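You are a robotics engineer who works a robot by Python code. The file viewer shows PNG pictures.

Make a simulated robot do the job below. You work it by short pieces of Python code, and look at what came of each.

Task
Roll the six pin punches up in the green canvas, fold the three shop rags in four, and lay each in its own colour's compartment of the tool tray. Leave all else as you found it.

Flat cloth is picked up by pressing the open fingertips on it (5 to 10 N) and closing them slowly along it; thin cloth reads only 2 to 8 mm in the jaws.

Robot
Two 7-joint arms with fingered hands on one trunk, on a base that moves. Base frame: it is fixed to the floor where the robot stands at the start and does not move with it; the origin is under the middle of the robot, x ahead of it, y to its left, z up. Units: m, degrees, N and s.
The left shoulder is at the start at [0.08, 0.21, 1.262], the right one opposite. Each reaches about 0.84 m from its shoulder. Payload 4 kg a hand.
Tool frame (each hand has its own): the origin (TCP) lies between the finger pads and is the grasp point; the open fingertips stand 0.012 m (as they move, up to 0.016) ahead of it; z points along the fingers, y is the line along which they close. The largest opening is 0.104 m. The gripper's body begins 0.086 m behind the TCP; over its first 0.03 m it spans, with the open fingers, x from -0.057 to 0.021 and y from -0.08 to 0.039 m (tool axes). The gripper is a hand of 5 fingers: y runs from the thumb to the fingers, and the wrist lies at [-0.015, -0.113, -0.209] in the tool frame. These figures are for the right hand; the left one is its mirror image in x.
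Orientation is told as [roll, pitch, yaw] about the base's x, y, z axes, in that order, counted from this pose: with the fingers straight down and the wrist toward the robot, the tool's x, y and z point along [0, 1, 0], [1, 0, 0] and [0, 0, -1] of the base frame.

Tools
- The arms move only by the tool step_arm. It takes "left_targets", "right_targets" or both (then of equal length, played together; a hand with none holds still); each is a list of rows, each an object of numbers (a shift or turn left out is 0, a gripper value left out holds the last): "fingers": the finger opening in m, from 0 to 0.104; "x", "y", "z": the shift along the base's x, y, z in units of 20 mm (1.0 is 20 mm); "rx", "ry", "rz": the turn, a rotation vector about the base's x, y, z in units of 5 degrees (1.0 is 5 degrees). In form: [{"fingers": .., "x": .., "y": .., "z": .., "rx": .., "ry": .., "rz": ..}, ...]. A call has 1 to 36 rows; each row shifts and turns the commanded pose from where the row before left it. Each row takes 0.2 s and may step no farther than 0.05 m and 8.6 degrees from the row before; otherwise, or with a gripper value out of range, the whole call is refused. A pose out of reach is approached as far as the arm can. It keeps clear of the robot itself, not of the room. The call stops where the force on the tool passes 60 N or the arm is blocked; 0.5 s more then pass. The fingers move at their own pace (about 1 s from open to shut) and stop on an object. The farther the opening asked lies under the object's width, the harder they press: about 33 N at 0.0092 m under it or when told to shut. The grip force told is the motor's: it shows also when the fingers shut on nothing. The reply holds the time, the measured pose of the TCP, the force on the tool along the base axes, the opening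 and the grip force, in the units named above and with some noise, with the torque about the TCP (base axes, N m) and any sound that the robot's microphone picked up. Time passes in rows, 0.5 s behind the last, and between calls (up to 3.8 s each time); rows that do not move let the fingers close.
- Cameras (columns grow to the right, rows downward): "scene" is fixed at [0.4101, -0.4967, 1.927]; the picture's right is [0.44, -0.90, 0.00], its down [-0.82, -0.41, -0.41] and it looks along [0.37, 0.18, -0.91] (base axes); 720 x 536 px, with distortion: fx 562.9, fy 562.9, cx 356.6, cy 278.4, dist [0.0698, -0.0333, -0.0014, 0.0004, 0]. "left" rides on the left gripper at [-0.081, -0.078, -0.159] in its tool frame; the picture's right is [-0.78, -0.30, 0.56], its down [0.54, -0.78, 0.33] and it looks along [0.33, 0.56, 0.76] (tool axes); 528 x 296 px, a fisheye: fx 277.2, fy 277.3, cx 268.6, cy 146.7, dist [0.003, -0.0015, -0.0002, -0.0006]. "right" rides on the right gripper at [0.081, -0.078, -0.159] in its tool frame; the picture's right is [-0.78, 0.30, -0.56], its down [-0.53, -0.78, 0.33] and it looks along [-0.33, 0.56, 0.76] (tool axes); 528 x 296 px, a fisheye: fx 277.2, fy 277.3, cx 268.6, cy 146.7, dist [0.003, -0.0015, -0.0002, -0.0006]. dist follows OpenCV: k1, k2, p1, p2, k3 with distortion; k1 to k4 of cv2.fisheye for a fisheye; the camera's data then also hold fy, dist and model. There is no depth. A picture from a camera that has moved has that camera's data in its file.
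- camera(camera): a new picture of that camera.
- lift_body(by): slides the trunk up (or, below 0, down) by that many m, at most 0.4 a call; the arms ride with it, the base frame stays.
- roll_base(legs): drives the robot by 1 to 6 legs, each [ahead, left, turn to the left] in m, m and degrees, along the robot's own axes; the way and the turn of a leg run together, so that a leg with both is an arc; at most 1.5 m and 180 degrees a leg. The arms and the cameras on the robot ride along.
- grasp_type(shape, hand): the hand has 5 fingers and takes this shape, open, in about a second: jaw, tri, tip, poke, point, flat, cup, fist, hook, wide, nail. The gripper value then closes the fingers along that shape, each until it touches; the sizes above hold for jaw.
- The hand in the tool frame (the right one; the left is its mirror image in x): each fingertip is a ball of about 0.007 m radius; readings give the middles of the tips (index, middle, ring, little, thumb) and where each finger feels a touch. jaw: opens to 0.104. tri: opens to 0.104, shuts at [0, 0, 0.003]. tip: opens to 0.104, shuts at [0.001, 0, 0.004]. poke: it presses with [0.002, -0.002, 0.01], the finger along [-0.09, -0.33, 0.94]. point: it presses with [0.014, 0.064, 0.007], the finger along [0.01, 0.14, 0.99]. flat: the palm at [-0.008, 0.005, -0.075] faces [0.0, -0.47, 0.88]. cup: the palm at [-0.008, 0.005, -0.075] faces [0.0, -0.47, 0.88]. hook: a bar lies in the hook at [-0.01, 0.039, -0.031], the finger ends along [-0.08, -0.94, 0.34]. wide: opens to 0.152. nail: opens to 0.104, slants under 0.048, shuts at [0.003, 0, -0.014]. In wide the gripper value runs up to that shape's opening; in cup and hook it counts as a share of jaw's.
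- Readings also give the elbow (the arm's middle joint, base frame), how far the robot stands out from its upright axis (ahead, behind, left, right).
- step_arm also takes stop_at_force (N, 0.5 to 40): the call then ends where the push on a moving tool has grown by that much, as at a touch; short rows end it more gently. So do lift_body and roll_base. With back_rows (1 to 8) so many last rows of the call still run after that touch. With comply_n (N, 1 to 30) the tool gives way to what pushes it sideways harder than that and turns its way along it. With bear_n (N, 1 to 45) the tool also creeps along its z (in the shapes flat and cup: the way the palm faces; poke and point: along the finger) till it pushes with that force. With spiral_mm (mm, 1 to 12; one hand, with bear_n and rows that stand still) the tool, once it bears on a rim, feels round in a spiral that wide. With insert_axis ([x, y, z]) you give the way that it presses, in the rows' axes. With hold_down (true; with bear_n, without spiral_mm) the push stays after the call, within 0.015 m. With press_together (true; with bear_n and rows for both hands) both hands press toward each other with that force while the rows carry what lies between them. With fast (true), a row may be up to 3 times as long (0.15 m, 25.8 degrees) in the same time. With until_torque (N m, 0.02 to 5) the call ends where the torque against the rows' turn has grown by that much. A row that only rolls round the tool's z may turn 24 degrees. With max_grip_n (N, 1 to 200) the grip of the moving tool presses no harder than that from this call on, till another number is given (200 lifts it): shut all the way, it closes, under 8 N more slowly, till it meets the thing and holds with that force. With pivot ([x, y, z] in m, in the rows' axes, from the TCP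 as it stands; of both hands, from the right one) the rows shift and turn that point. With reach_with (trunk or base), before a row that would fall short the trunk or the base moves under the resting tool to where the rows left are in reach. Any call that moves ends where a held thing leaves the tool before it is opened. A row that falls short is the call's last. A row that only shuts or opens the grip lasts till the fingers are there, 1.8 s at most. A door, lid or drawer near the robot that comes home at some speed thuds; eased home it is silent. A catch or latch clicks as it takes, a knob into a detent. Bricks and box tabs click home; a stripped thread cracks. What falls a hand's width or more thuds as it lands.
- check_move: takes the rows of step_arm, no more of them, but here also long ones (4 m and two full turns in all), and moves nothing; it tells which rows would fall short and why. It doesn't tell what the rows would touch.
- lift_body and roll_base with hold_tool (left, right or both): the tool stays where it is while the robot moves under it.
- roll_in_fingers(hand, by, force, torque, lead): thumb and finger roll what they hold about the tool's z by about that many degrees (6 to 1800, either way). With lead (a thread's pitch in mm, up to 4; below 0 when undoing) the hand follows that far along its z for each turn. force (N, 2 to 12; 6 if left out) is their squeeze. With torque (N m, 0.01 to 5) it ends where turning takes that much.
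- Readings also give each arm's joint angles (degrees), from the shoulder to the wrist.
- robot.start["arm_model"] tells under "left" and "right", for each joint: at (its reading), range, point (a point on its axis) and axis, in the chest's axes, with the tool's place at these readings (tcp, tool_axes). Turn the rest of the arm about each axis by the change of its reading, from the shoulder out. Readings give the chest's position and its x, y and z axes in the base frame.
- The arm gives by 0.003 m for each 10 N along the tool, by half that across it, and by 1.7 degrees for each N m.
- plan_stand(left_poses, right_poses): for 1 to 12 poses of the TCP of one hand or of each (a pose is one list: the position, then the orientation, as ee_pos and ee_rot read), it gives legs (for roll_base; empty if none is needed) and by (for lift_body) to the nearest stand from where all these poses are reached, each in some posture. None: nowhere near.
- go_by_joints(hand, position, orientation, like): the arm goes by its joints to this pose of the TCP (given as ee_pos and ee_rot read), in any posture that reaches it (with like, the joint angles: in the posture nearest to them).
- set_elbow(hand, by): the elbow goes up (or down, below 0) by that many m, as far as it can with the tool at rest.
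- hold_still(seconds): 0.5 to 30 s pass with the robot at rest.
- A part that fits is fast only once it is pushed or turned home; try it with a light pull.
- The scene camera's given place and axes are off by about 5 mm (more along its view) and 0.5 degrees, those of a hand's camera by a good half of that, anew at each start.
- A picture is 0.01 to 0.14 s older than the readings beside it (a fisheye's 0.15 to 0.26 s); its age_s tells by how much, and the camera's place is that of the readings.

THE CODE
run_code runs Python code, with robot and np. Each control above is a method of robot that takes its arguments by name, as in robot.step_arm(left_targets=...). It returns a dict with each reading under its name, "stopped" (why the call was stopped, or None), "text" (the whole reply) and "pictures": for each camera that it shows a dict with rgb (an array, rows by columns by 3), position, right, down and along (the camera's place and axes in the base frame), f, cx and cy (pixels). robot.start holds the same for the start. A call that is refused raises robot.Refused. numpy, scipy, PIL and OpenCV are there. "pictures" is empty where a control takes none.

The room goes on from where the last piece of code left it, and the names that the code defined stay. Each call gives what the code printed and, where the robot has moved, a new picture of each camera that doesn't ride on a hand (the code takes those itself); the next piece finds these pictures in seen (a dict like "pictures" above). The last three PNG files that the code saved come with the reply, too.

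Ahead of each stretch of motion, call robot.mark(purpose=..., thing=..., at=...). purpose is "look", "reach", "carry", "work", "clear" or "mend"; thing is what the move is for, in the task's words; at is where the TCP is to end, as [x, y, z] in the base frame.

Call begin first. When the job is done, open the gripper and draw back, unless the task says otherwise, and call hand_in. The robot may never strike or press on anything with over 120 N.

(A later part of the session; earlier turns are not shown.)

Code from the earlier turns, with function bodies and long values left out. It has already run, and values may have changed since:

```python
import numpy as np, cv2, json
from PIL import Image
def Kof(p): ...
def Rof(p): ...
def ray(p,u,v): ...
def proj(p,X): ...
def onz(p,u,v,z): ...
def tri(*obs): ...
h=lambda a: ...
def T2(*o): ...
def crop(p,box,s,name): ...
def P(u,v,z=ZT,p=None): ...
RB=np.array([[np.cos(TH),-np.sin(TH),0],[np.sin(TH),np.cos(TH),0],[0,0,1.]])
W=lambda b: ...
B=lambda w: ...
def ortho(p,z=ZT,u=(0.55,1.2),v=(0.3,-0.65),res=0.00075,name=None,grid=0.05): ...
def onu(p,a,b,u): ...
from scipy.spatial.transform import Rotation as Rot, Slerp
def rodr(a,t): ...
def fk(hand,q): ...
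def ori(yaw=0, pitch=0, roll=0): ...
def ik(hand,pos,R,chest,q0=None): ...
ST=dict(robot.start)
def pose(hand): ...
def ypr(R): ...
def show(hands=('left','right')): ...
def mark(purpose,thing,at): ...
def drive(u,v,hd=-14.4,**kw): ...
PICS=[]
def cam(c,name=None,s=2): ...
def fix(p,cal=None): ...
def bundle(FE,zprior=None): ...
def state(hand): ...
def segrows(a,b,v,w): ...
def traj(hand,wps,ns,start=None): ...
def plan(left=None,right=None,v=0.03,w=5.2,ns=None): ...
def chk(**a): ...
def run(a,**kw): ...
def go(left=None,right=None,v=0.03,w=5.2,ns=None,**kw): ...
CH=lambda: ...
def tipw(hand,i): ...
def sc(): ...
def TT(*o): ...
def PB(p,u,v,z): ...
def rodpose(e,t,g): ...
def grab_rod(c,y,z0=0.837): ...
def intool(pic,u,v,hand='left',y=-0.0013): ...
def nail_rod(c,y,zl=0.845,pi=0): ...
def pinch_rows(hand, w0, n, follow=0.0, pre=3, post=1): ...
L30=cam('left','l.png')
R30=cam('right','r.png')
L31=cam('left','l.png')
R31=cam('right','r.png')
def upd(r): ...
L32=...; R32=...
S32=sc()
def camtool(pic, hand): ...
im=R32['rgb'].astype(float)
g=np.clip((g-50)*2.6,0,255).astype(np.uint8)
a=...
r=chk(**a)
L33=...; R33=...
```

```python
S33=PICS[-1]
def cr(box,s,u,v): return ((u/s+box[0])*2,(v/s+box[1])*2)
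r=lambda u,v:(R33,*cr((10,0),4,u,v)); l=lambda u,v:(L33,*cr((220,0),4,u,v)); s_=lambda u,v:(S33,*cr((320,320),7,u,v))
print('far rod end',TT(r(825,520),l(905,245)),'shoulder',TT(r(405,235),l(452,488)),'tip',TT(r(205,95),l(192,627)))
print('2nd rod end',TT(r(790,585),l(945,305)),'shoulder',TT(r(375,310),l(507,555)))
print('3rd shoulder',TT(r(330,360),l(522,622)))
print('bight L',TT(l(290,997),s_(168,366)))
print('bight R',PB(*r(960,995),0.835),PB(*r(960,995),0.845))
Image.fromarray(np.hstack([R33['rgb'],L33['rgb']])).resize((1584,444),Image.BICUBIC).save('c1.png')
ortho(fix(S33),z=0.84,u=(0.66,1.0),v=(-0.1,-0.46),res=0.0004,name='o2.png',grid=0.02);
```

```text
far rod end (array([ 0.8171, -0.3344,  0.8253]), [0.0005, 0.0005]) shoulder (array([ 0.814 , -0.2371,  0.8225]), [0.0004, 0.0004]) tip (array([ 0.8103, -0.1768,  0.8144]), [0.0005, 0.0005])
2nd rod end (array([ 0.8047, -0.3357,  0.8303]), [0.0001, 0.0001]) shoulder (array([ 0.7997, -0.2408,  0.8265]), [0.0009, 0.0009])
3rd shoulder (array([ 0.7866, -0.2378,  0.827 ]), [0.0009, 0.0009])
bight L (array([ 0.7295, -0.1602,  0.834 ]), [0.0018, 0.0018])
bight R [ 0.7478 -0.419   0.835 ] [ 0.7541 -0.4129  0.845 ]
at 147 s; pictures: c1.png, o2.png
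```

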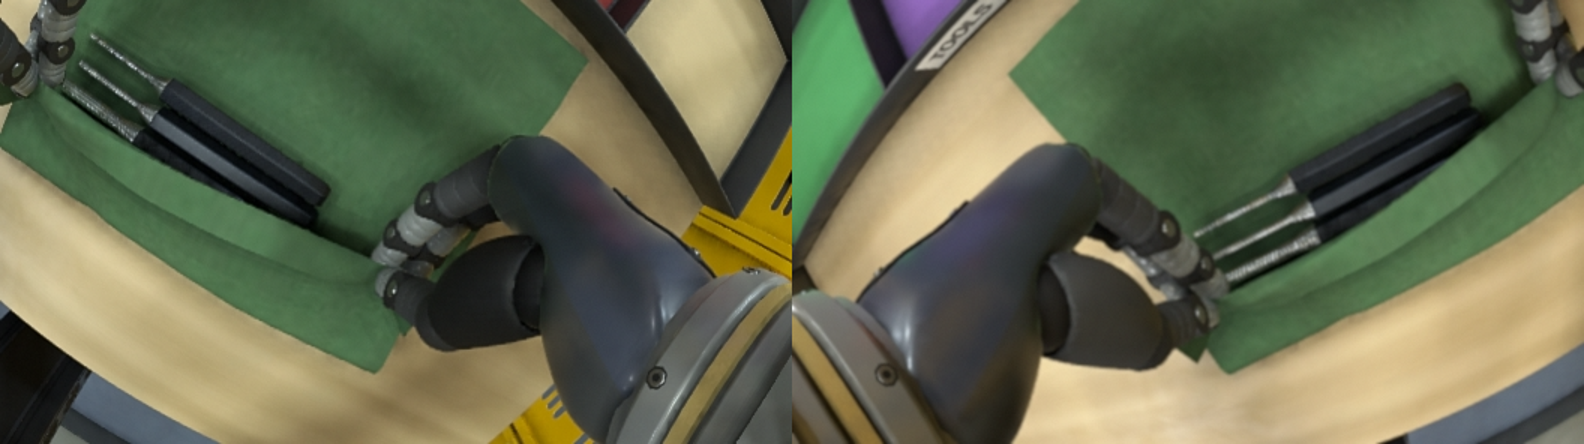

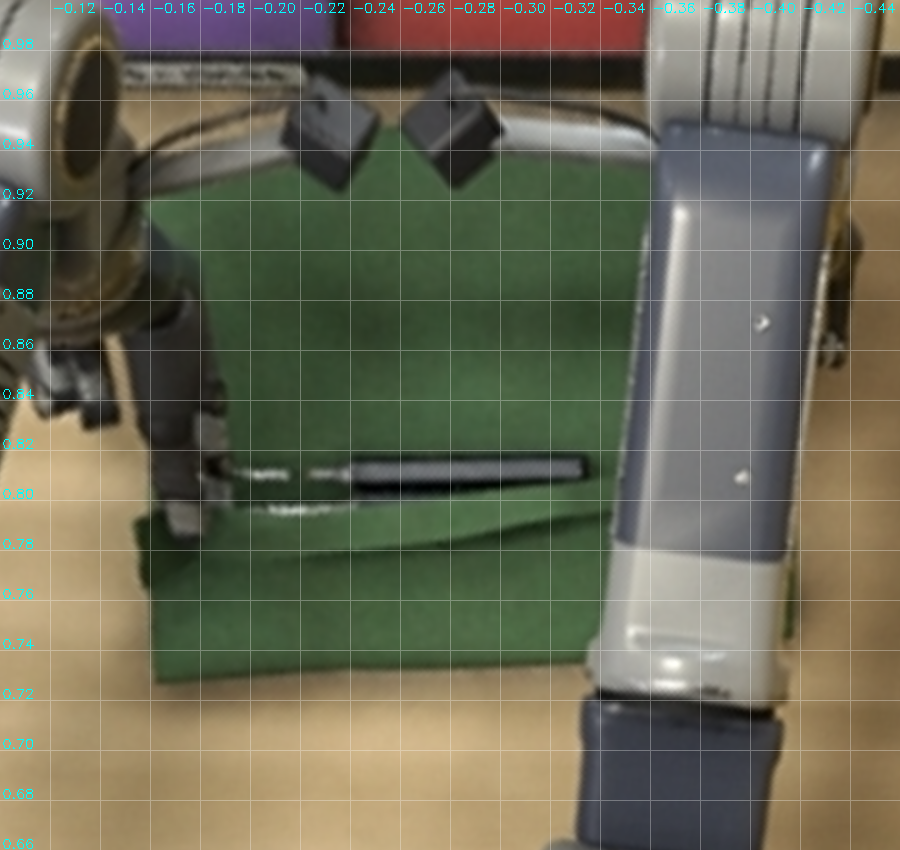

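```python
mark('work','green canvas',[0.818,-0.179,0.848])
go(left=[(0.818,-0.179,0.850,7,47,0)],right=[(0.833,-0.382,0.848,1,47,0)],ns=[5]);show()
def looks(rb=(10,0,330,260),lb=(220,0,528,280),sb=None):
    global Lc,Rc,Sc
    Lc=cam('left');Rc=cam('right');Sc=cam('scene')
    Image.fromarray(Lc['rgb']).resize((1056,592),Image.BICUBIC).save('l.png');Image.fromarray(Rc['rgb']).resize((1056,592),Image.BICUBIC).save('r.png')
    ortho(fix(Sc),z=0.836,u=(0.62,1.0),v=(-0.06,-0.50),res=0.0005,name='o2.png',grid=0.02)
looks()
```

```text
| left joints allow a turn about the tool's z of: [90.0, -40.0] | right joints allow a turn about the tool's z of: [90.0, -70.0]
left p [ 0.8188 -0.179   0.8516] ypr [ 7.1 47.2 -0.4] F [-0.5 -0.9 -0.5] M [-0.02 -0.01  0.  ] w 0.0001 g 25.6 q [ -42   48   36   50  -22 -101   24] elb [ 0.6  -0.08  1.05]
right p [ 0.8346 -0.3822  0.8482] ypr [ 1.1 46.8 -0.1] F [-0.2 -0.1 -0.3] M [-0.   -0.02 -0.04] w 0.0002 g 24.7 q [   5   38    1   61   -2 -108   -8] elb [ 0.61 -0.37  1.01]
t 147.8 stopped None chest [ 0.372  -0.1373  1.2623]
at 148 s; pictures: scene, l.png, r.png, o2.png
```

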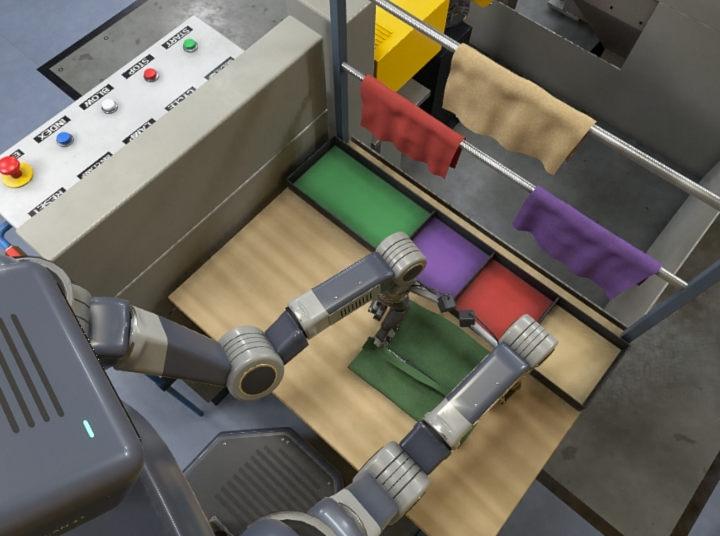

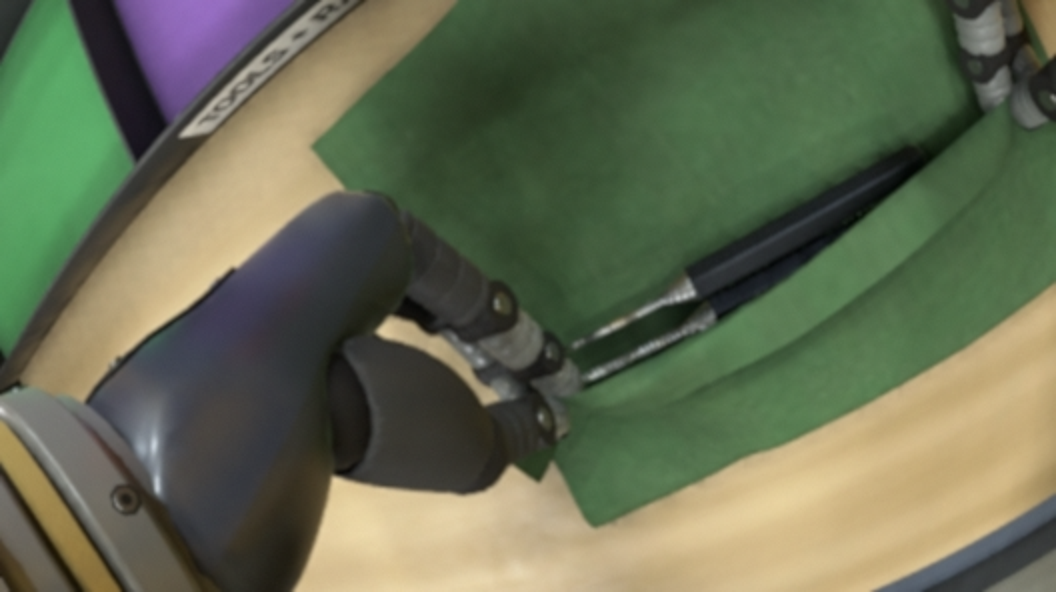

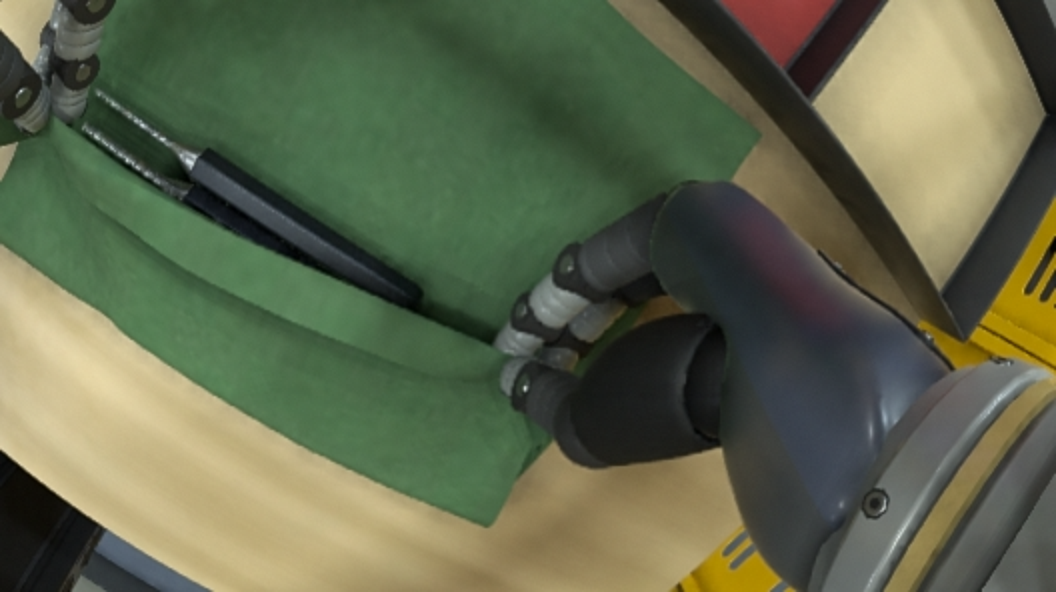

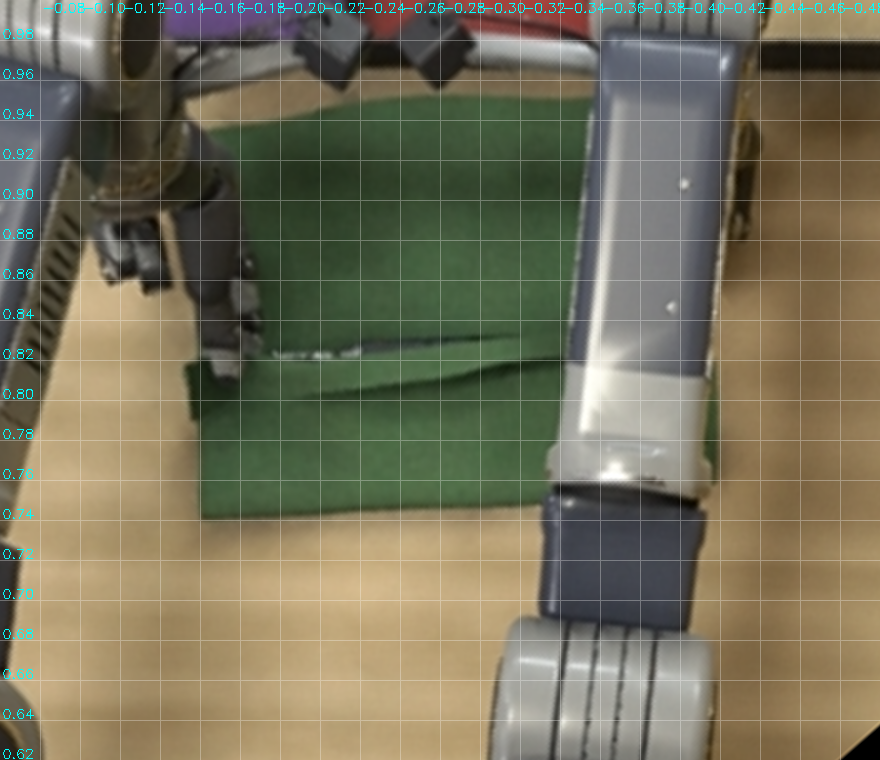

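```python
mark('clear','green canvas',[0.85,-0.17,0.895])
go(left=[(0.823,-0.178,0.858,7,47,0,0.026),(0.852,-0.165,0.895,7,35,0)],right=[(0.839,-0.383,0.857,1,47,0,0.026),(0.866,-0.392,0.895,1,35,0)],ns=[4,4]);show()
looks()
```

```text
| left joints allow a turn about the tool's z of: [100.0, -60.0] | right joints allow a turn about the tool's z of: [100.0, -80.0]
left p [ 0.8492 -0.1671  0.8949] ypr [ 7.  34.9  0.2] F [ 0.4  0.8 -0.2] M [ 0.02 -0.03 -0.01] w 0.0288 g 0.1 q [ -44   47   32   62  -24 -101   22] elb [ 0.59 -0.08  1.05]
right p [ 0.8641 -0.3937  0.8939] ypr [ 1.2 35.3  0.1] F [0.7 0.1 0.3] M [-0.01 -0.02 -0.01] w 0.0283 g 0.0 q [   6   38    2   71   -1 -108   -9] elb [ 0.62 -0.37  1.01]
t 150.7 stopped None chest [ 0.3721 -0.1373  1.2623]
at 151 s; pictures: scene, l.png, r.png, o2.png
```

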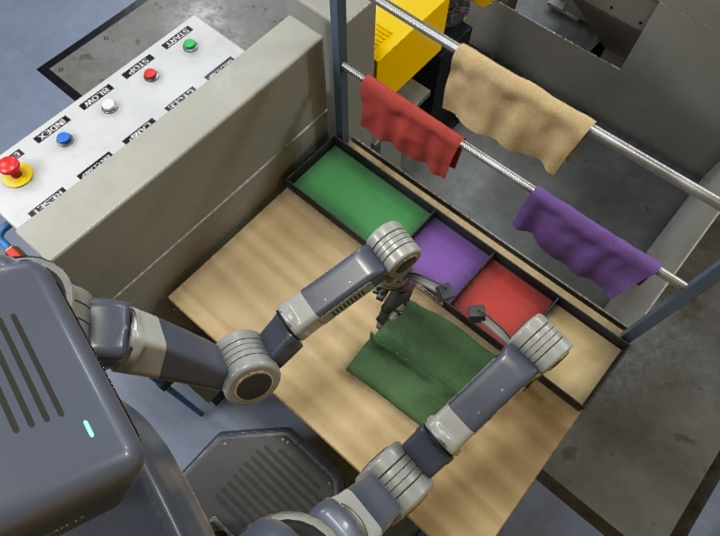

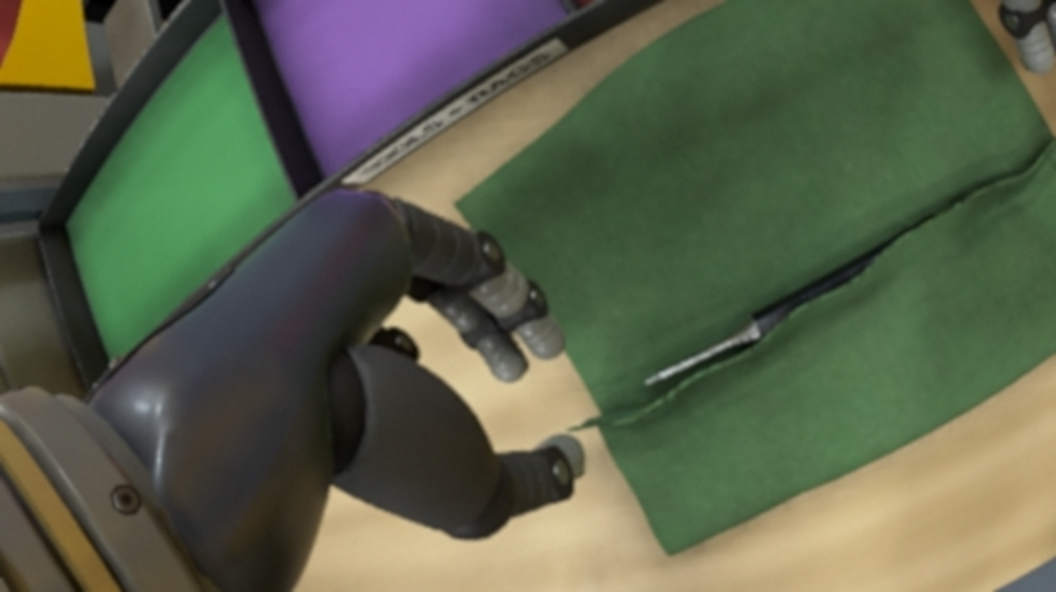

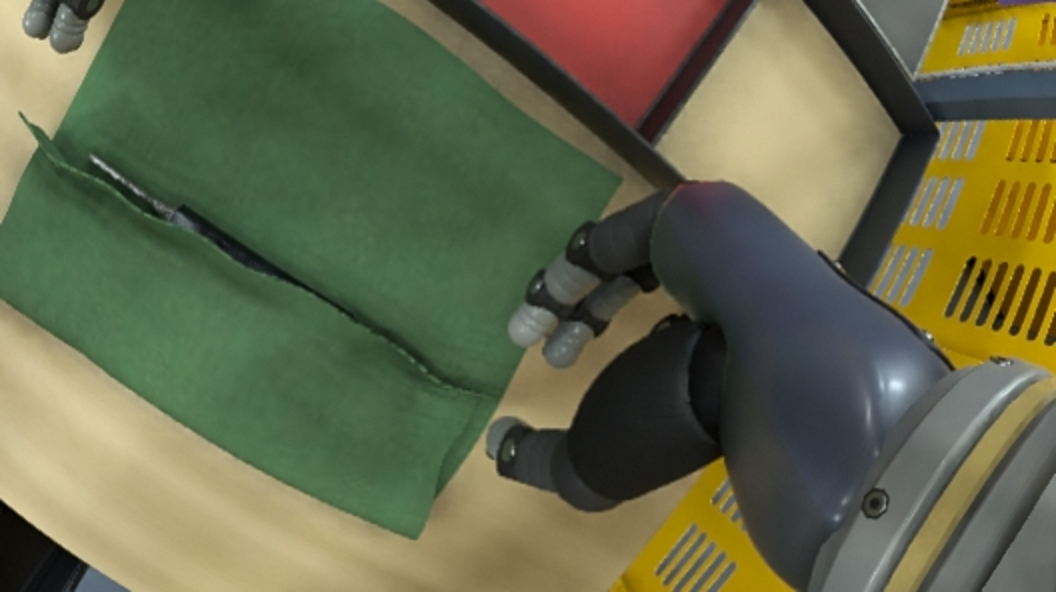

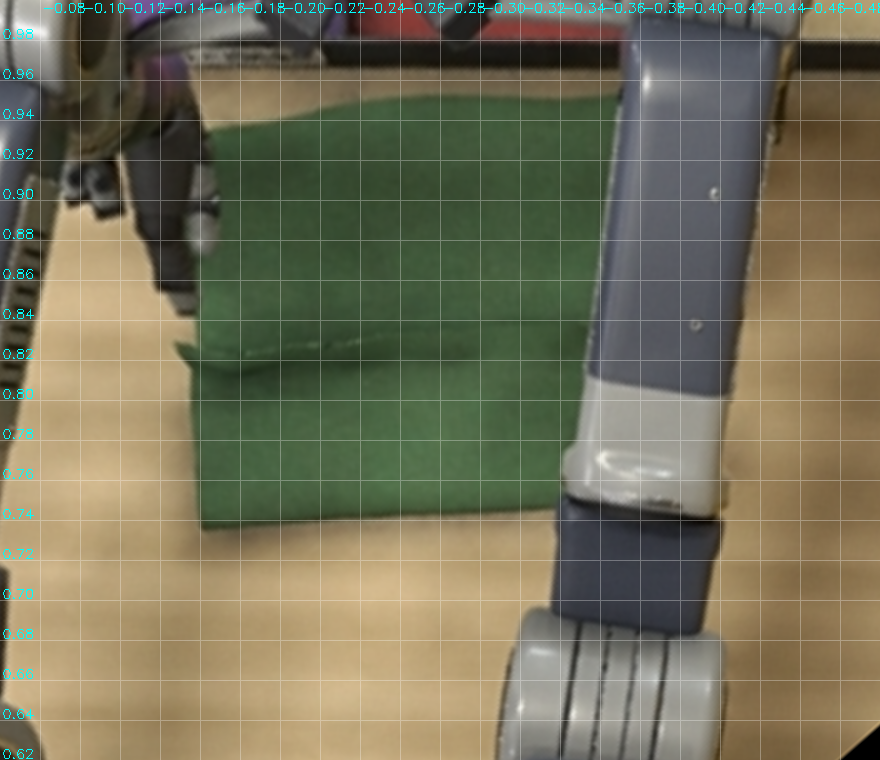

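```python
print('corner L',TT((Lc,568,430),(Rc,19,111),(Sc,*[2*x+0.5 for x in proj(fix(Sc),W([0.829,-0.127,0.836]))[0]])))
print('corner L2',TT((Lc,568,430),(Rc,19,111)))
print('pin tip',TT((Lc,646,382),(Rc,91,156)),'shoulder',TT((Lc,757,329),(Rc,176,214)))
print('bight L',TT((Lc,671,553),(Sc,692,740)),'bight R',PB(Rc,418,540,0.832))
print('cFL',TT((Lc,455,204),(Sc,806,590)),PB(Lc,455,204,0.825),'cFR',PB(Rc,622,180,0.825))
crop(Rc,(0,40,280,280),4,'c1.png');crop(Sc,(330,300,460,430),8,'c2.png')
```

```text
corner L (array([ 0.8231, -0.1366,  0.8401]), [0.0071, 0.0023, 0.0094])
corner L2 (array([ 0.8262, -0.1506,  0.8559]), [0.0009, 0.0009])
pin tip (array([ 0.8241, -0.1826,  0.8254]), [0.0005, 0.0005]) shoulder (array([ 0.8272, -0.2385,  0.8288]), [0.0013, 0.0013])
bight L (array([ 0.7358, -0.1596,  0.8317]), [0.0019, 0.0019]) bight R [ 0.7533 -0.4219  0.832 ]
cFL (array([ 0.9335, -0.1466,  0.8405]), [0.0016, 0.0016]) [ 0.9381 -0.1388  0.825 ] cFR [ 0.9629 -0.401   0.825 ]
at 151 s; pictures: c1.png, c2.png
```

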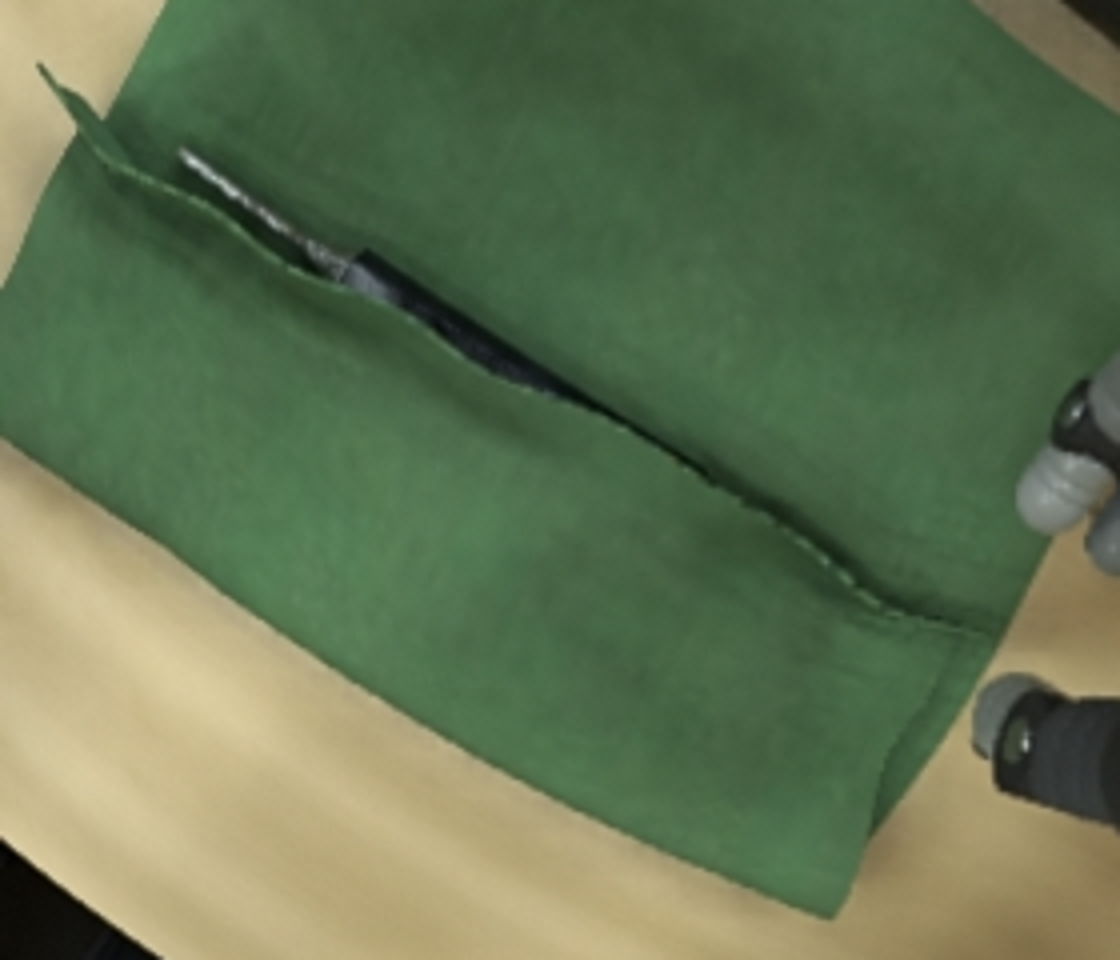

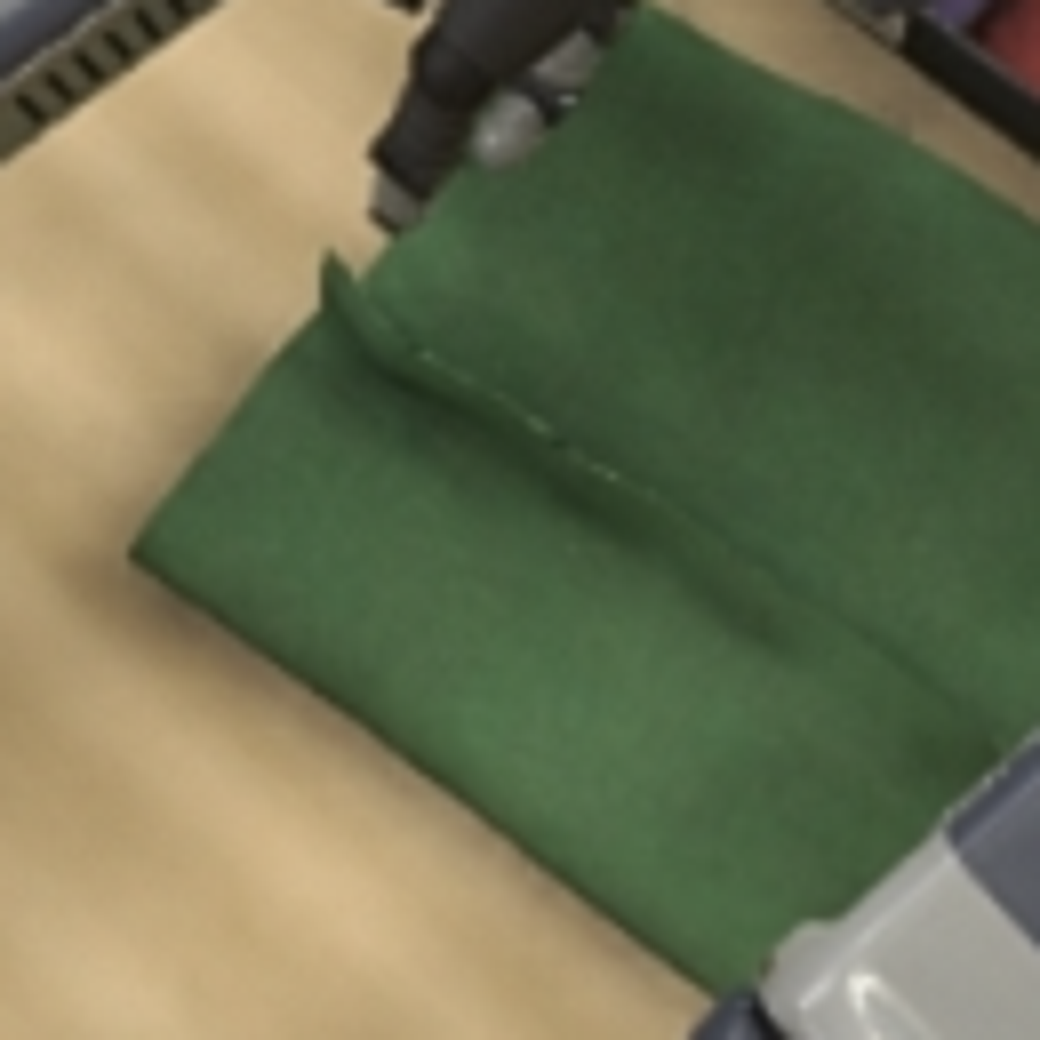

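```python
mark('work','green canvas',[0.787,-0.283,0.837])
upd(robot.grasp_type(shape='jaw',hand='right'))
a=plan(left=[(0.86,-0.08,0.91,4,15,0),(0.87,-0.04,0.91,4,0,0),(0.87,-0.04,0.91,4,0,0),(0.87,-0.04,0.91,4,0,0),(0.87,-0.04,0.91,4,0,0)],
 right=[(0.765,-0.31,0.89,3,8,0),(0.751,-0.285,0.855,3,0,0),(0.776,-0.284,0.8515,3,0,0),(0.787,-0.283,0.843,3,0,0),(0.7875,-0.283,0.8372,3,0,0)],ns=[6,5,4,3,2]);r=chk(**a)
if r['text'].startswith('every'):
    run(a);show();print(ST['right_fingertips']);looks()
```

```text
20 rows: every row is in reach
left fingertips at the last pose, as now bent (base frame): [[0.852, -0.266, 0.905], [0.856, -0.248, 0.905], [0.832, -0.227, 0.965], [0.833, -0.216, 0.971], [0.814, -0.249, 0.906]]
right fingertips at the last pose, as now bent (base frame): [[0.749, -0.474, 0.835], [0.747, -0.491, 0.834], [0.738, -0.507, 0.837], [0.731, -0.521, 0.854], [0.636, -0.457, 0.837]]
  | left joints allow a turn about the tool's z of: [210.0, -170.0] | right joints allow a turn about the tool's z of: [90.0, -220.0]
left p [ 0.8708 -0.0368  0.9098] ypr [ 3.7 -0.1 -0.3] F [ 0.4  0.4 -0.6] M [-0.    0.01  0.02] w 0.0288 g 0.1 q [-46  18  33 100 -19 -79  12] elb [0.5  0.01 0.97]
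right p [ 0.7873 -0.2817  0.8384] ypr [2.9 0.1 0.2] F [0.6 0.2 0.1] M [-0.01  0.02 -0.05] w 0.1039 g 0.1 q [ -5  -8  -6 109  -6 -65   8] elb [ 0.39 -0.35  0.97]
t 156.1 stopped None chest [ 0.3702 -0.1374  1.2638]
[[0.0054, 0.0595, 0.0038], [-0.011, 0.059, 0.0047], [-0.028, 0.0601, -0.0001], [-0.0426, 0.0547, -0.0176], [-0.0006, -0.0591, 0.0019]]
at 156 s; pictures: scene, l.png, r.png, o2.png
```

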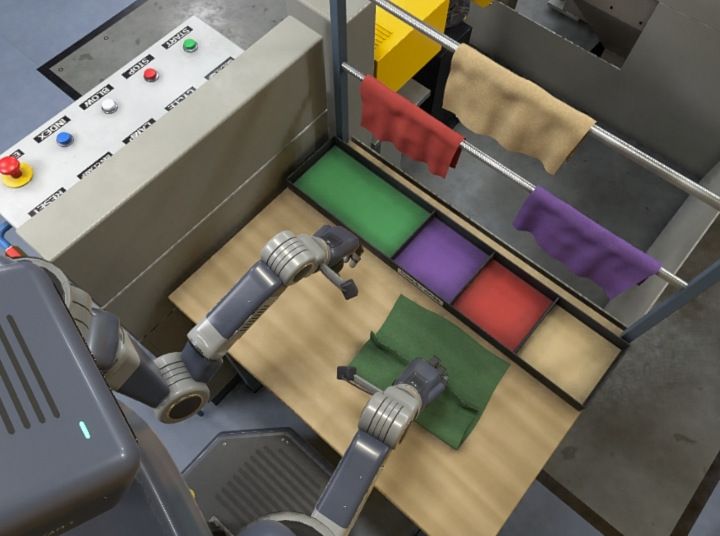

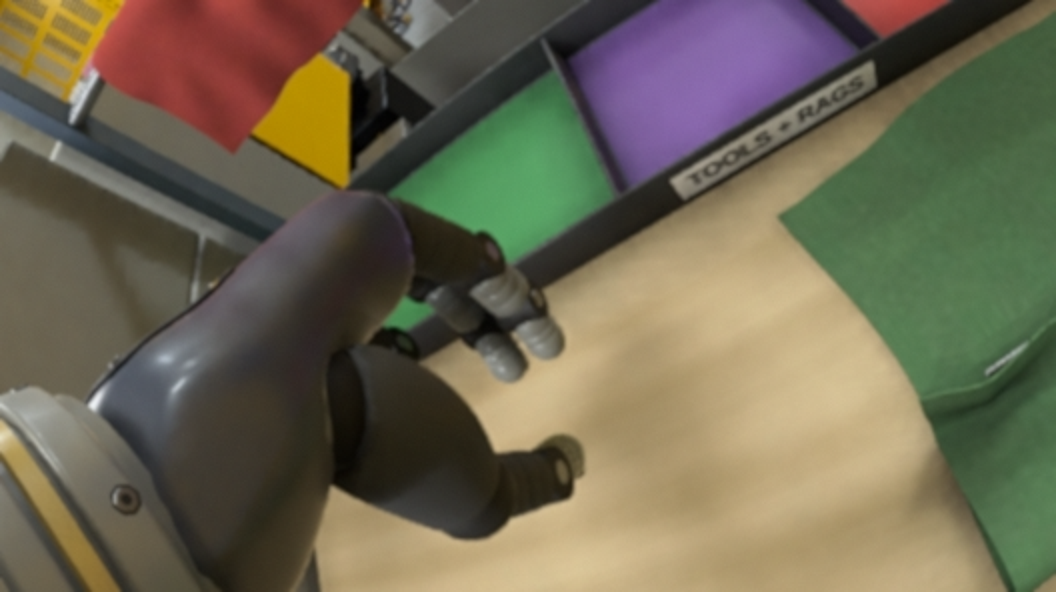

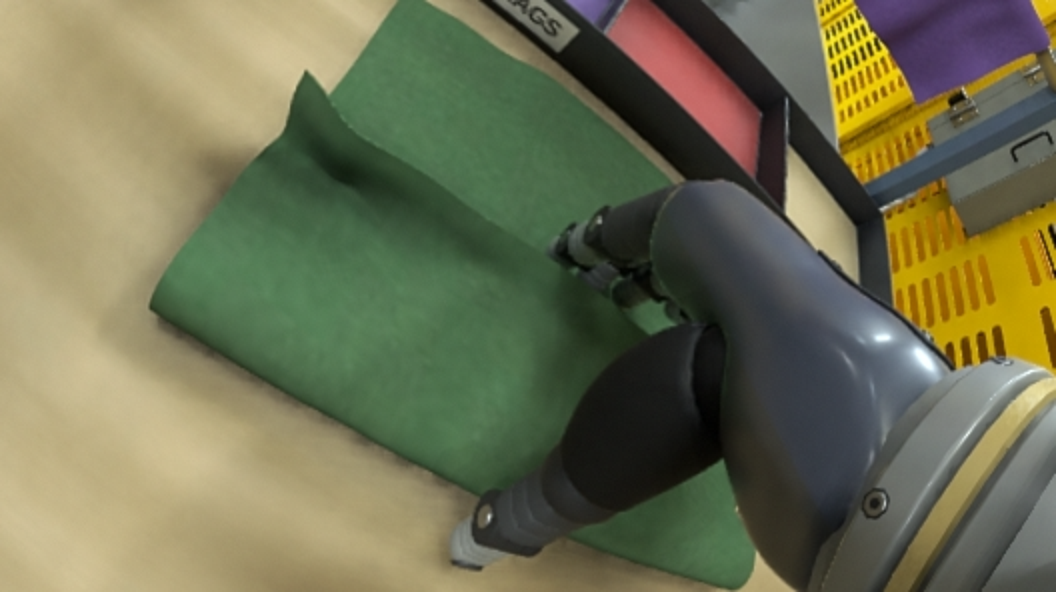

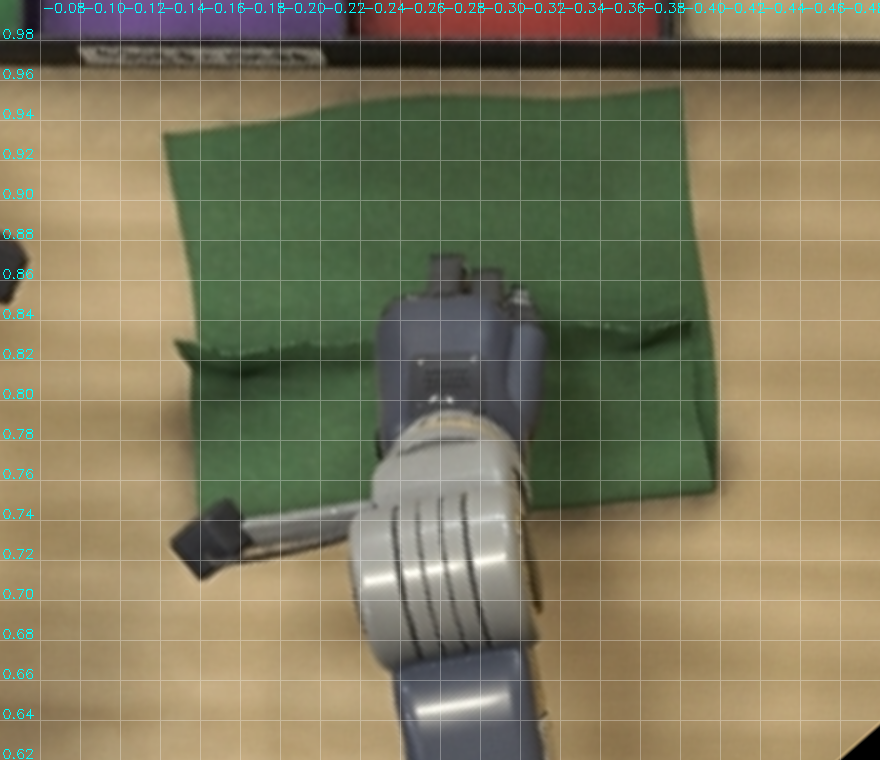

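```python
def with_fingers(rows,w0,w1):
    n=len(rows)
    for i,r in enumerate(rows): r['fingers']=float(w0+(w1-w0)*(i+1)/n)
    return rows
def lin(hand,target,n):
    s=state(hand);t=np.array(target,float);rows=[]
    Z=[s+(t-s)*i/n for i in range(n+1)]
    for i in range(1,n+1):
        dp=W(Z[i][:3]-Z[i-1][:3])/0.02
        rv=np.degrees(W(Rot.from_matrix(ori(*Z[i][3:])@ori(*Z[i-1][3:]).T).as_rotvec()))/5
        rows.append(dict(x=float(dp[0]),y=float(dp[1]),z=float(dp[2]),rx=float(rv[0]),ry=float(rv[1]),rz=float(rv[2])))
    return rows
mark('work','green canvas',[0.752,-0.285,0.837])
rows=with_fingers(lin('right',(0.752,-0.285,0.837,3,0,0),11),0.104,0.056)
run(dict(right_targets=rows),max_grip_n=12);show(['right']);print(ST['right_fingertips']);looks()
```

```text
| right_touch: [[0.0059, 0.0495, 0.0081], [-0.0113, 0.0481, 0.0083], -, -, -] | right joints allow a turn about the tool's z of: [80.0, -110.0]
right p [ 0.7522 -0.2844  0.838 ] ypr [ 2.8 -0.5 -0.1] F [ 1.2 -0.1  1.4] M [ 0.02 -0.09  0.01] w 0.0961 g 5.3 q [ -6 -16  -6 115  -7 -62   9] elb [ 0.35 -0.36  0.98]
t 158.6 stopped None chest [ 0.3701 -0.1373  1.2638]
[[0.0054, 0.0529, 0.0055], [-0.0112, 0.0539, 0.004], [-0.0285, 0.0497, 0.0], [-0.0418, 0.049, -0.015], [0.0, -0.0483, 0.0052]]
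at 159 s; pictures: scene, l.png, r.png, o2.png
```

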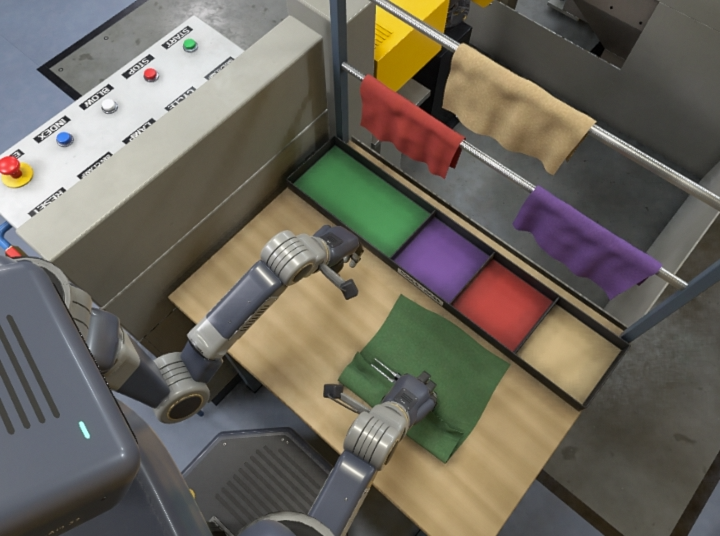

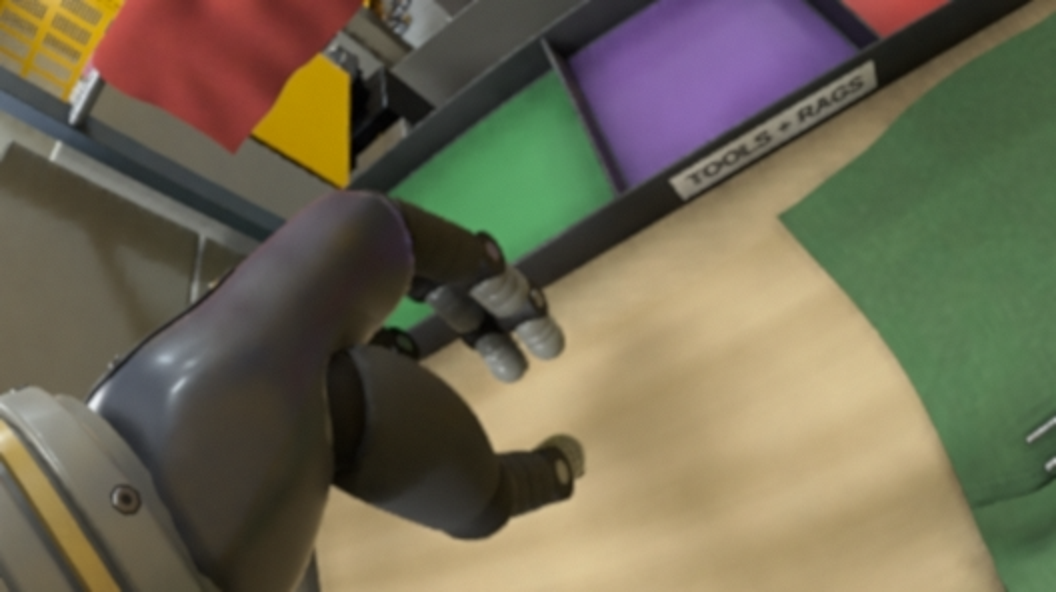

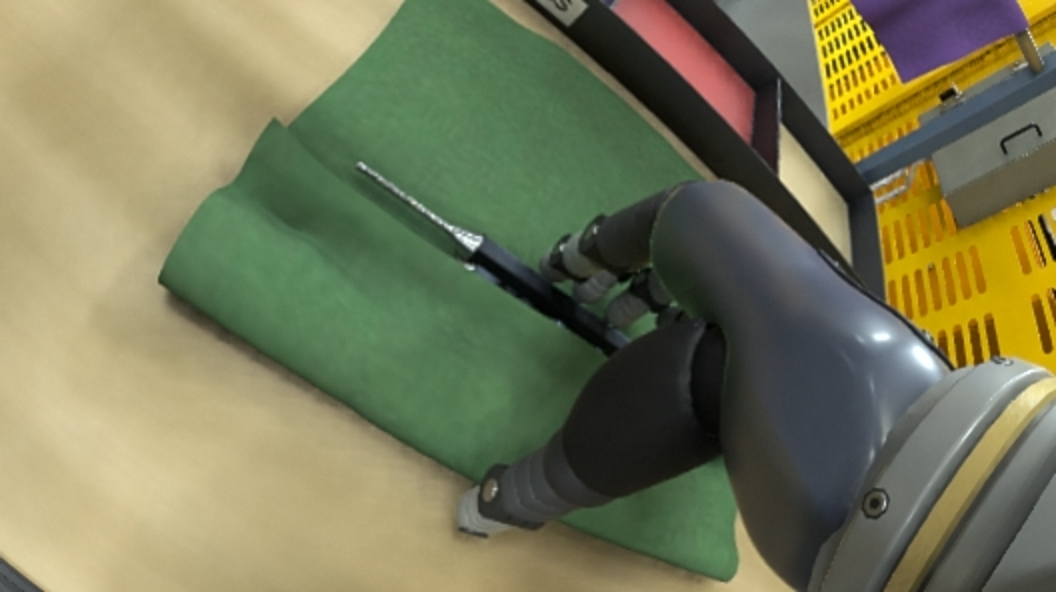

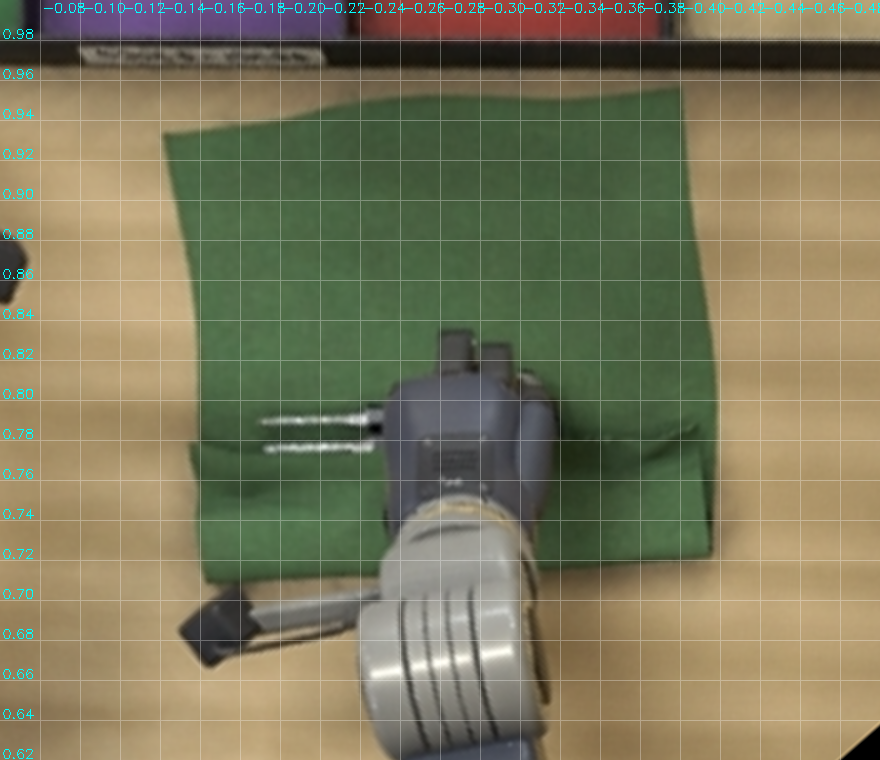

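```python
rows=lin('right',(0.7505,-0.2845,0.8362,3,0,0),3)+[dict(x=0.0)]*3
rows=[dict(r) for r in rows];rows[0]['fingers']=0.052
run(dict(right_targets=rows),max_grip_n=22);show(['right']);print(ST['right_fingertips']);looks()
```

```text
| left_mean force: [-0.01, -0.37, -0.05] | right_mean force: [1.33, -0.31, 1.71] | right_touch: [[0.006, 0.0466, 0.0054], -, [-0.0264, 0.0451, 0.0039], -, -] | right joints allow a turn about the tool's z of: [80.0, -110.0]
right p [ 0.7502 -0.2863  0.8361] ypr [ 2.8  0.  -0.1] F [1.1 1.1 1.8] M [-0.03 -0.11  0.  ] w 0.0957 g 5.2 q [ -6 -16  -6 114  -7 -62   8] elb [ 0.35 -0.36  0.98]
t 162.6 stopped None chest [ 0.3702 -0.1373  1.2638]
[[0.0054, 0.0529, 0.0055], [-0.0105, 0.0532, 0.0041], [-0.0285, 0.0497, 0.0], [-0.0418, 0.049, -0.015], [0.0, -0.0483, 0.0052]]
at 163 s; pictures: scene, l.png, r.png, o2.png
```

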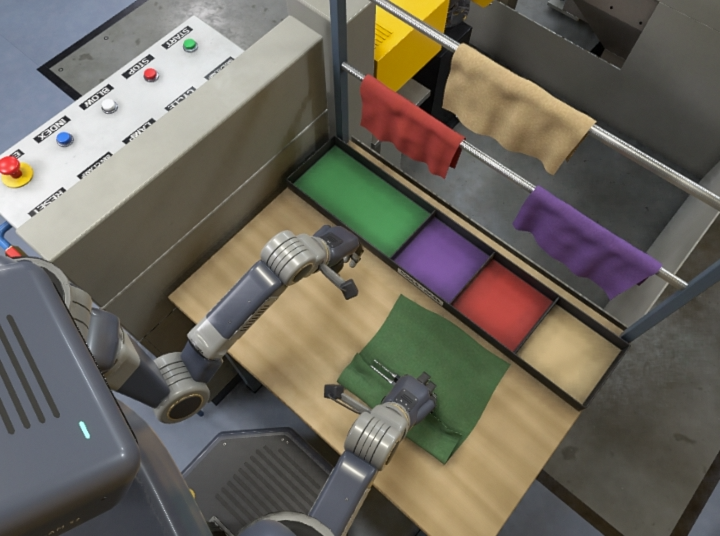

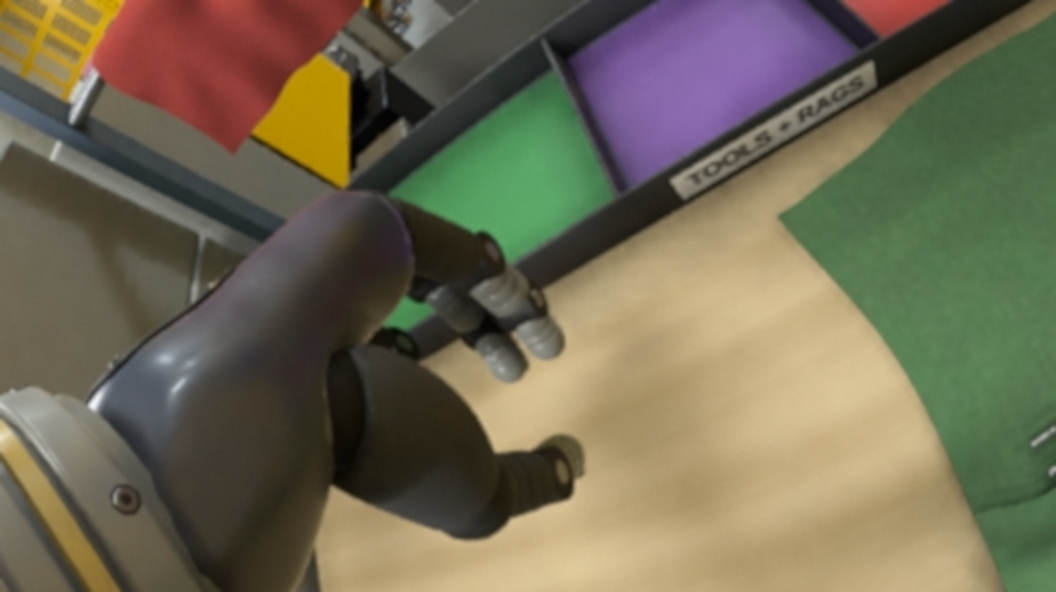

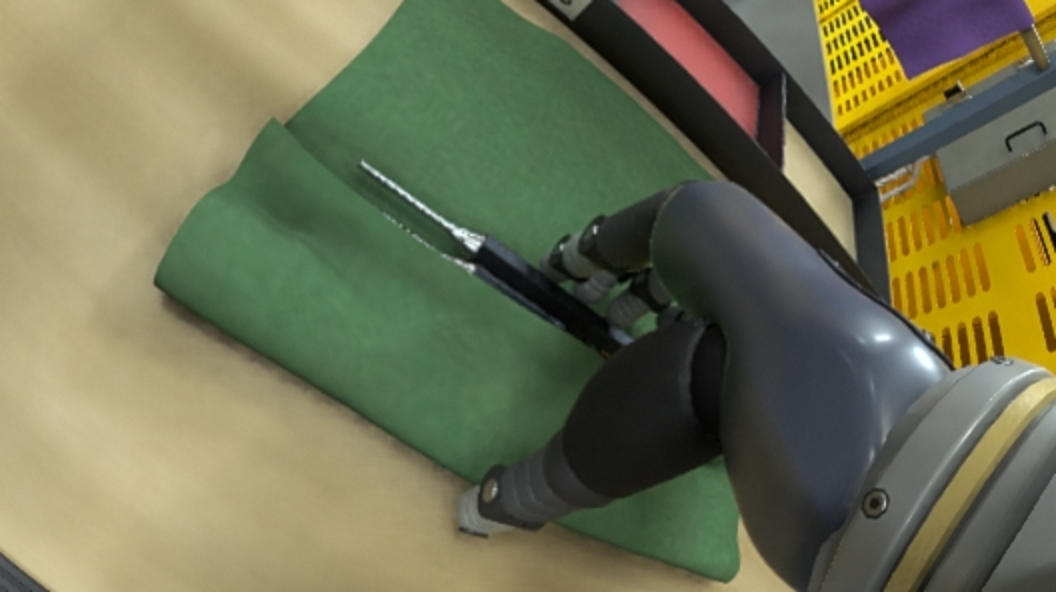

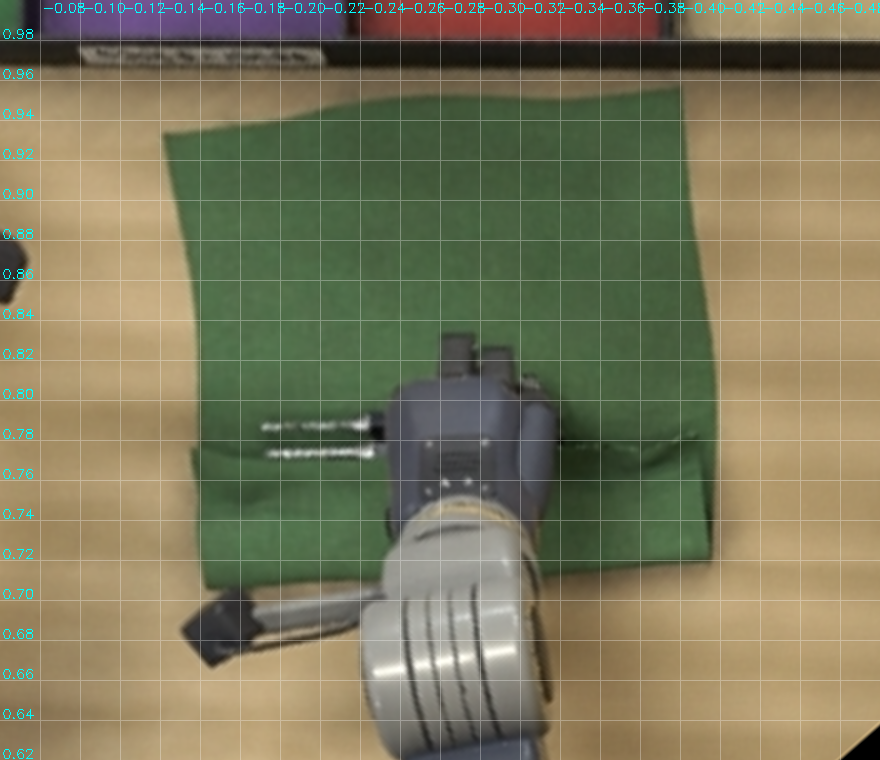

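```python
rows=[dict(fingers=0.102),dict(x=0.0),dict(fingers=0.048)]+[dict(x=0.0)]*3
r=run(dict(right_targets=rows),max_grip_n=25);show(['right']);print(ST['right_fingertips']);looks()
```

```text
| left_mean force: [0.01, -0.05, -0.02] | right_mean force: [0.71, -0.02, 2.21] | right_touch: [[0.007, 0.0432, 0.0062], [-0.0111, 0.043, 0.0069], [-0.028, 0.0413, 0.0048], -, -] | right joints allow a turn about the tool's z of: [80.0, -110.0]
right p [ 0.7521 -0.2855  0.8369] ypr [2.9 0.  0. ] F [ 0.8 -0.1  3.5] M [-0.04 -0.05 -0.01] w 0.0795 g 4.8 q [ -6 -15  -6 115  -7 -63   8] elb [ 0.35 -0.36  0.98]
t 172.4 stopped None chest [ 0.3699 -0.1372  1.2638]
[[0.0069, 0.0481, 0.0042], [-0.0116, 0.0483, 0.0045], [-0.0282, 0.0455, 0.0006], [-0.0418, 0.0422, -0.0115], [0.0011, -0.045, 0.003]]
at 173 s; pictures: scene, l.png, r.png, o2.png
```

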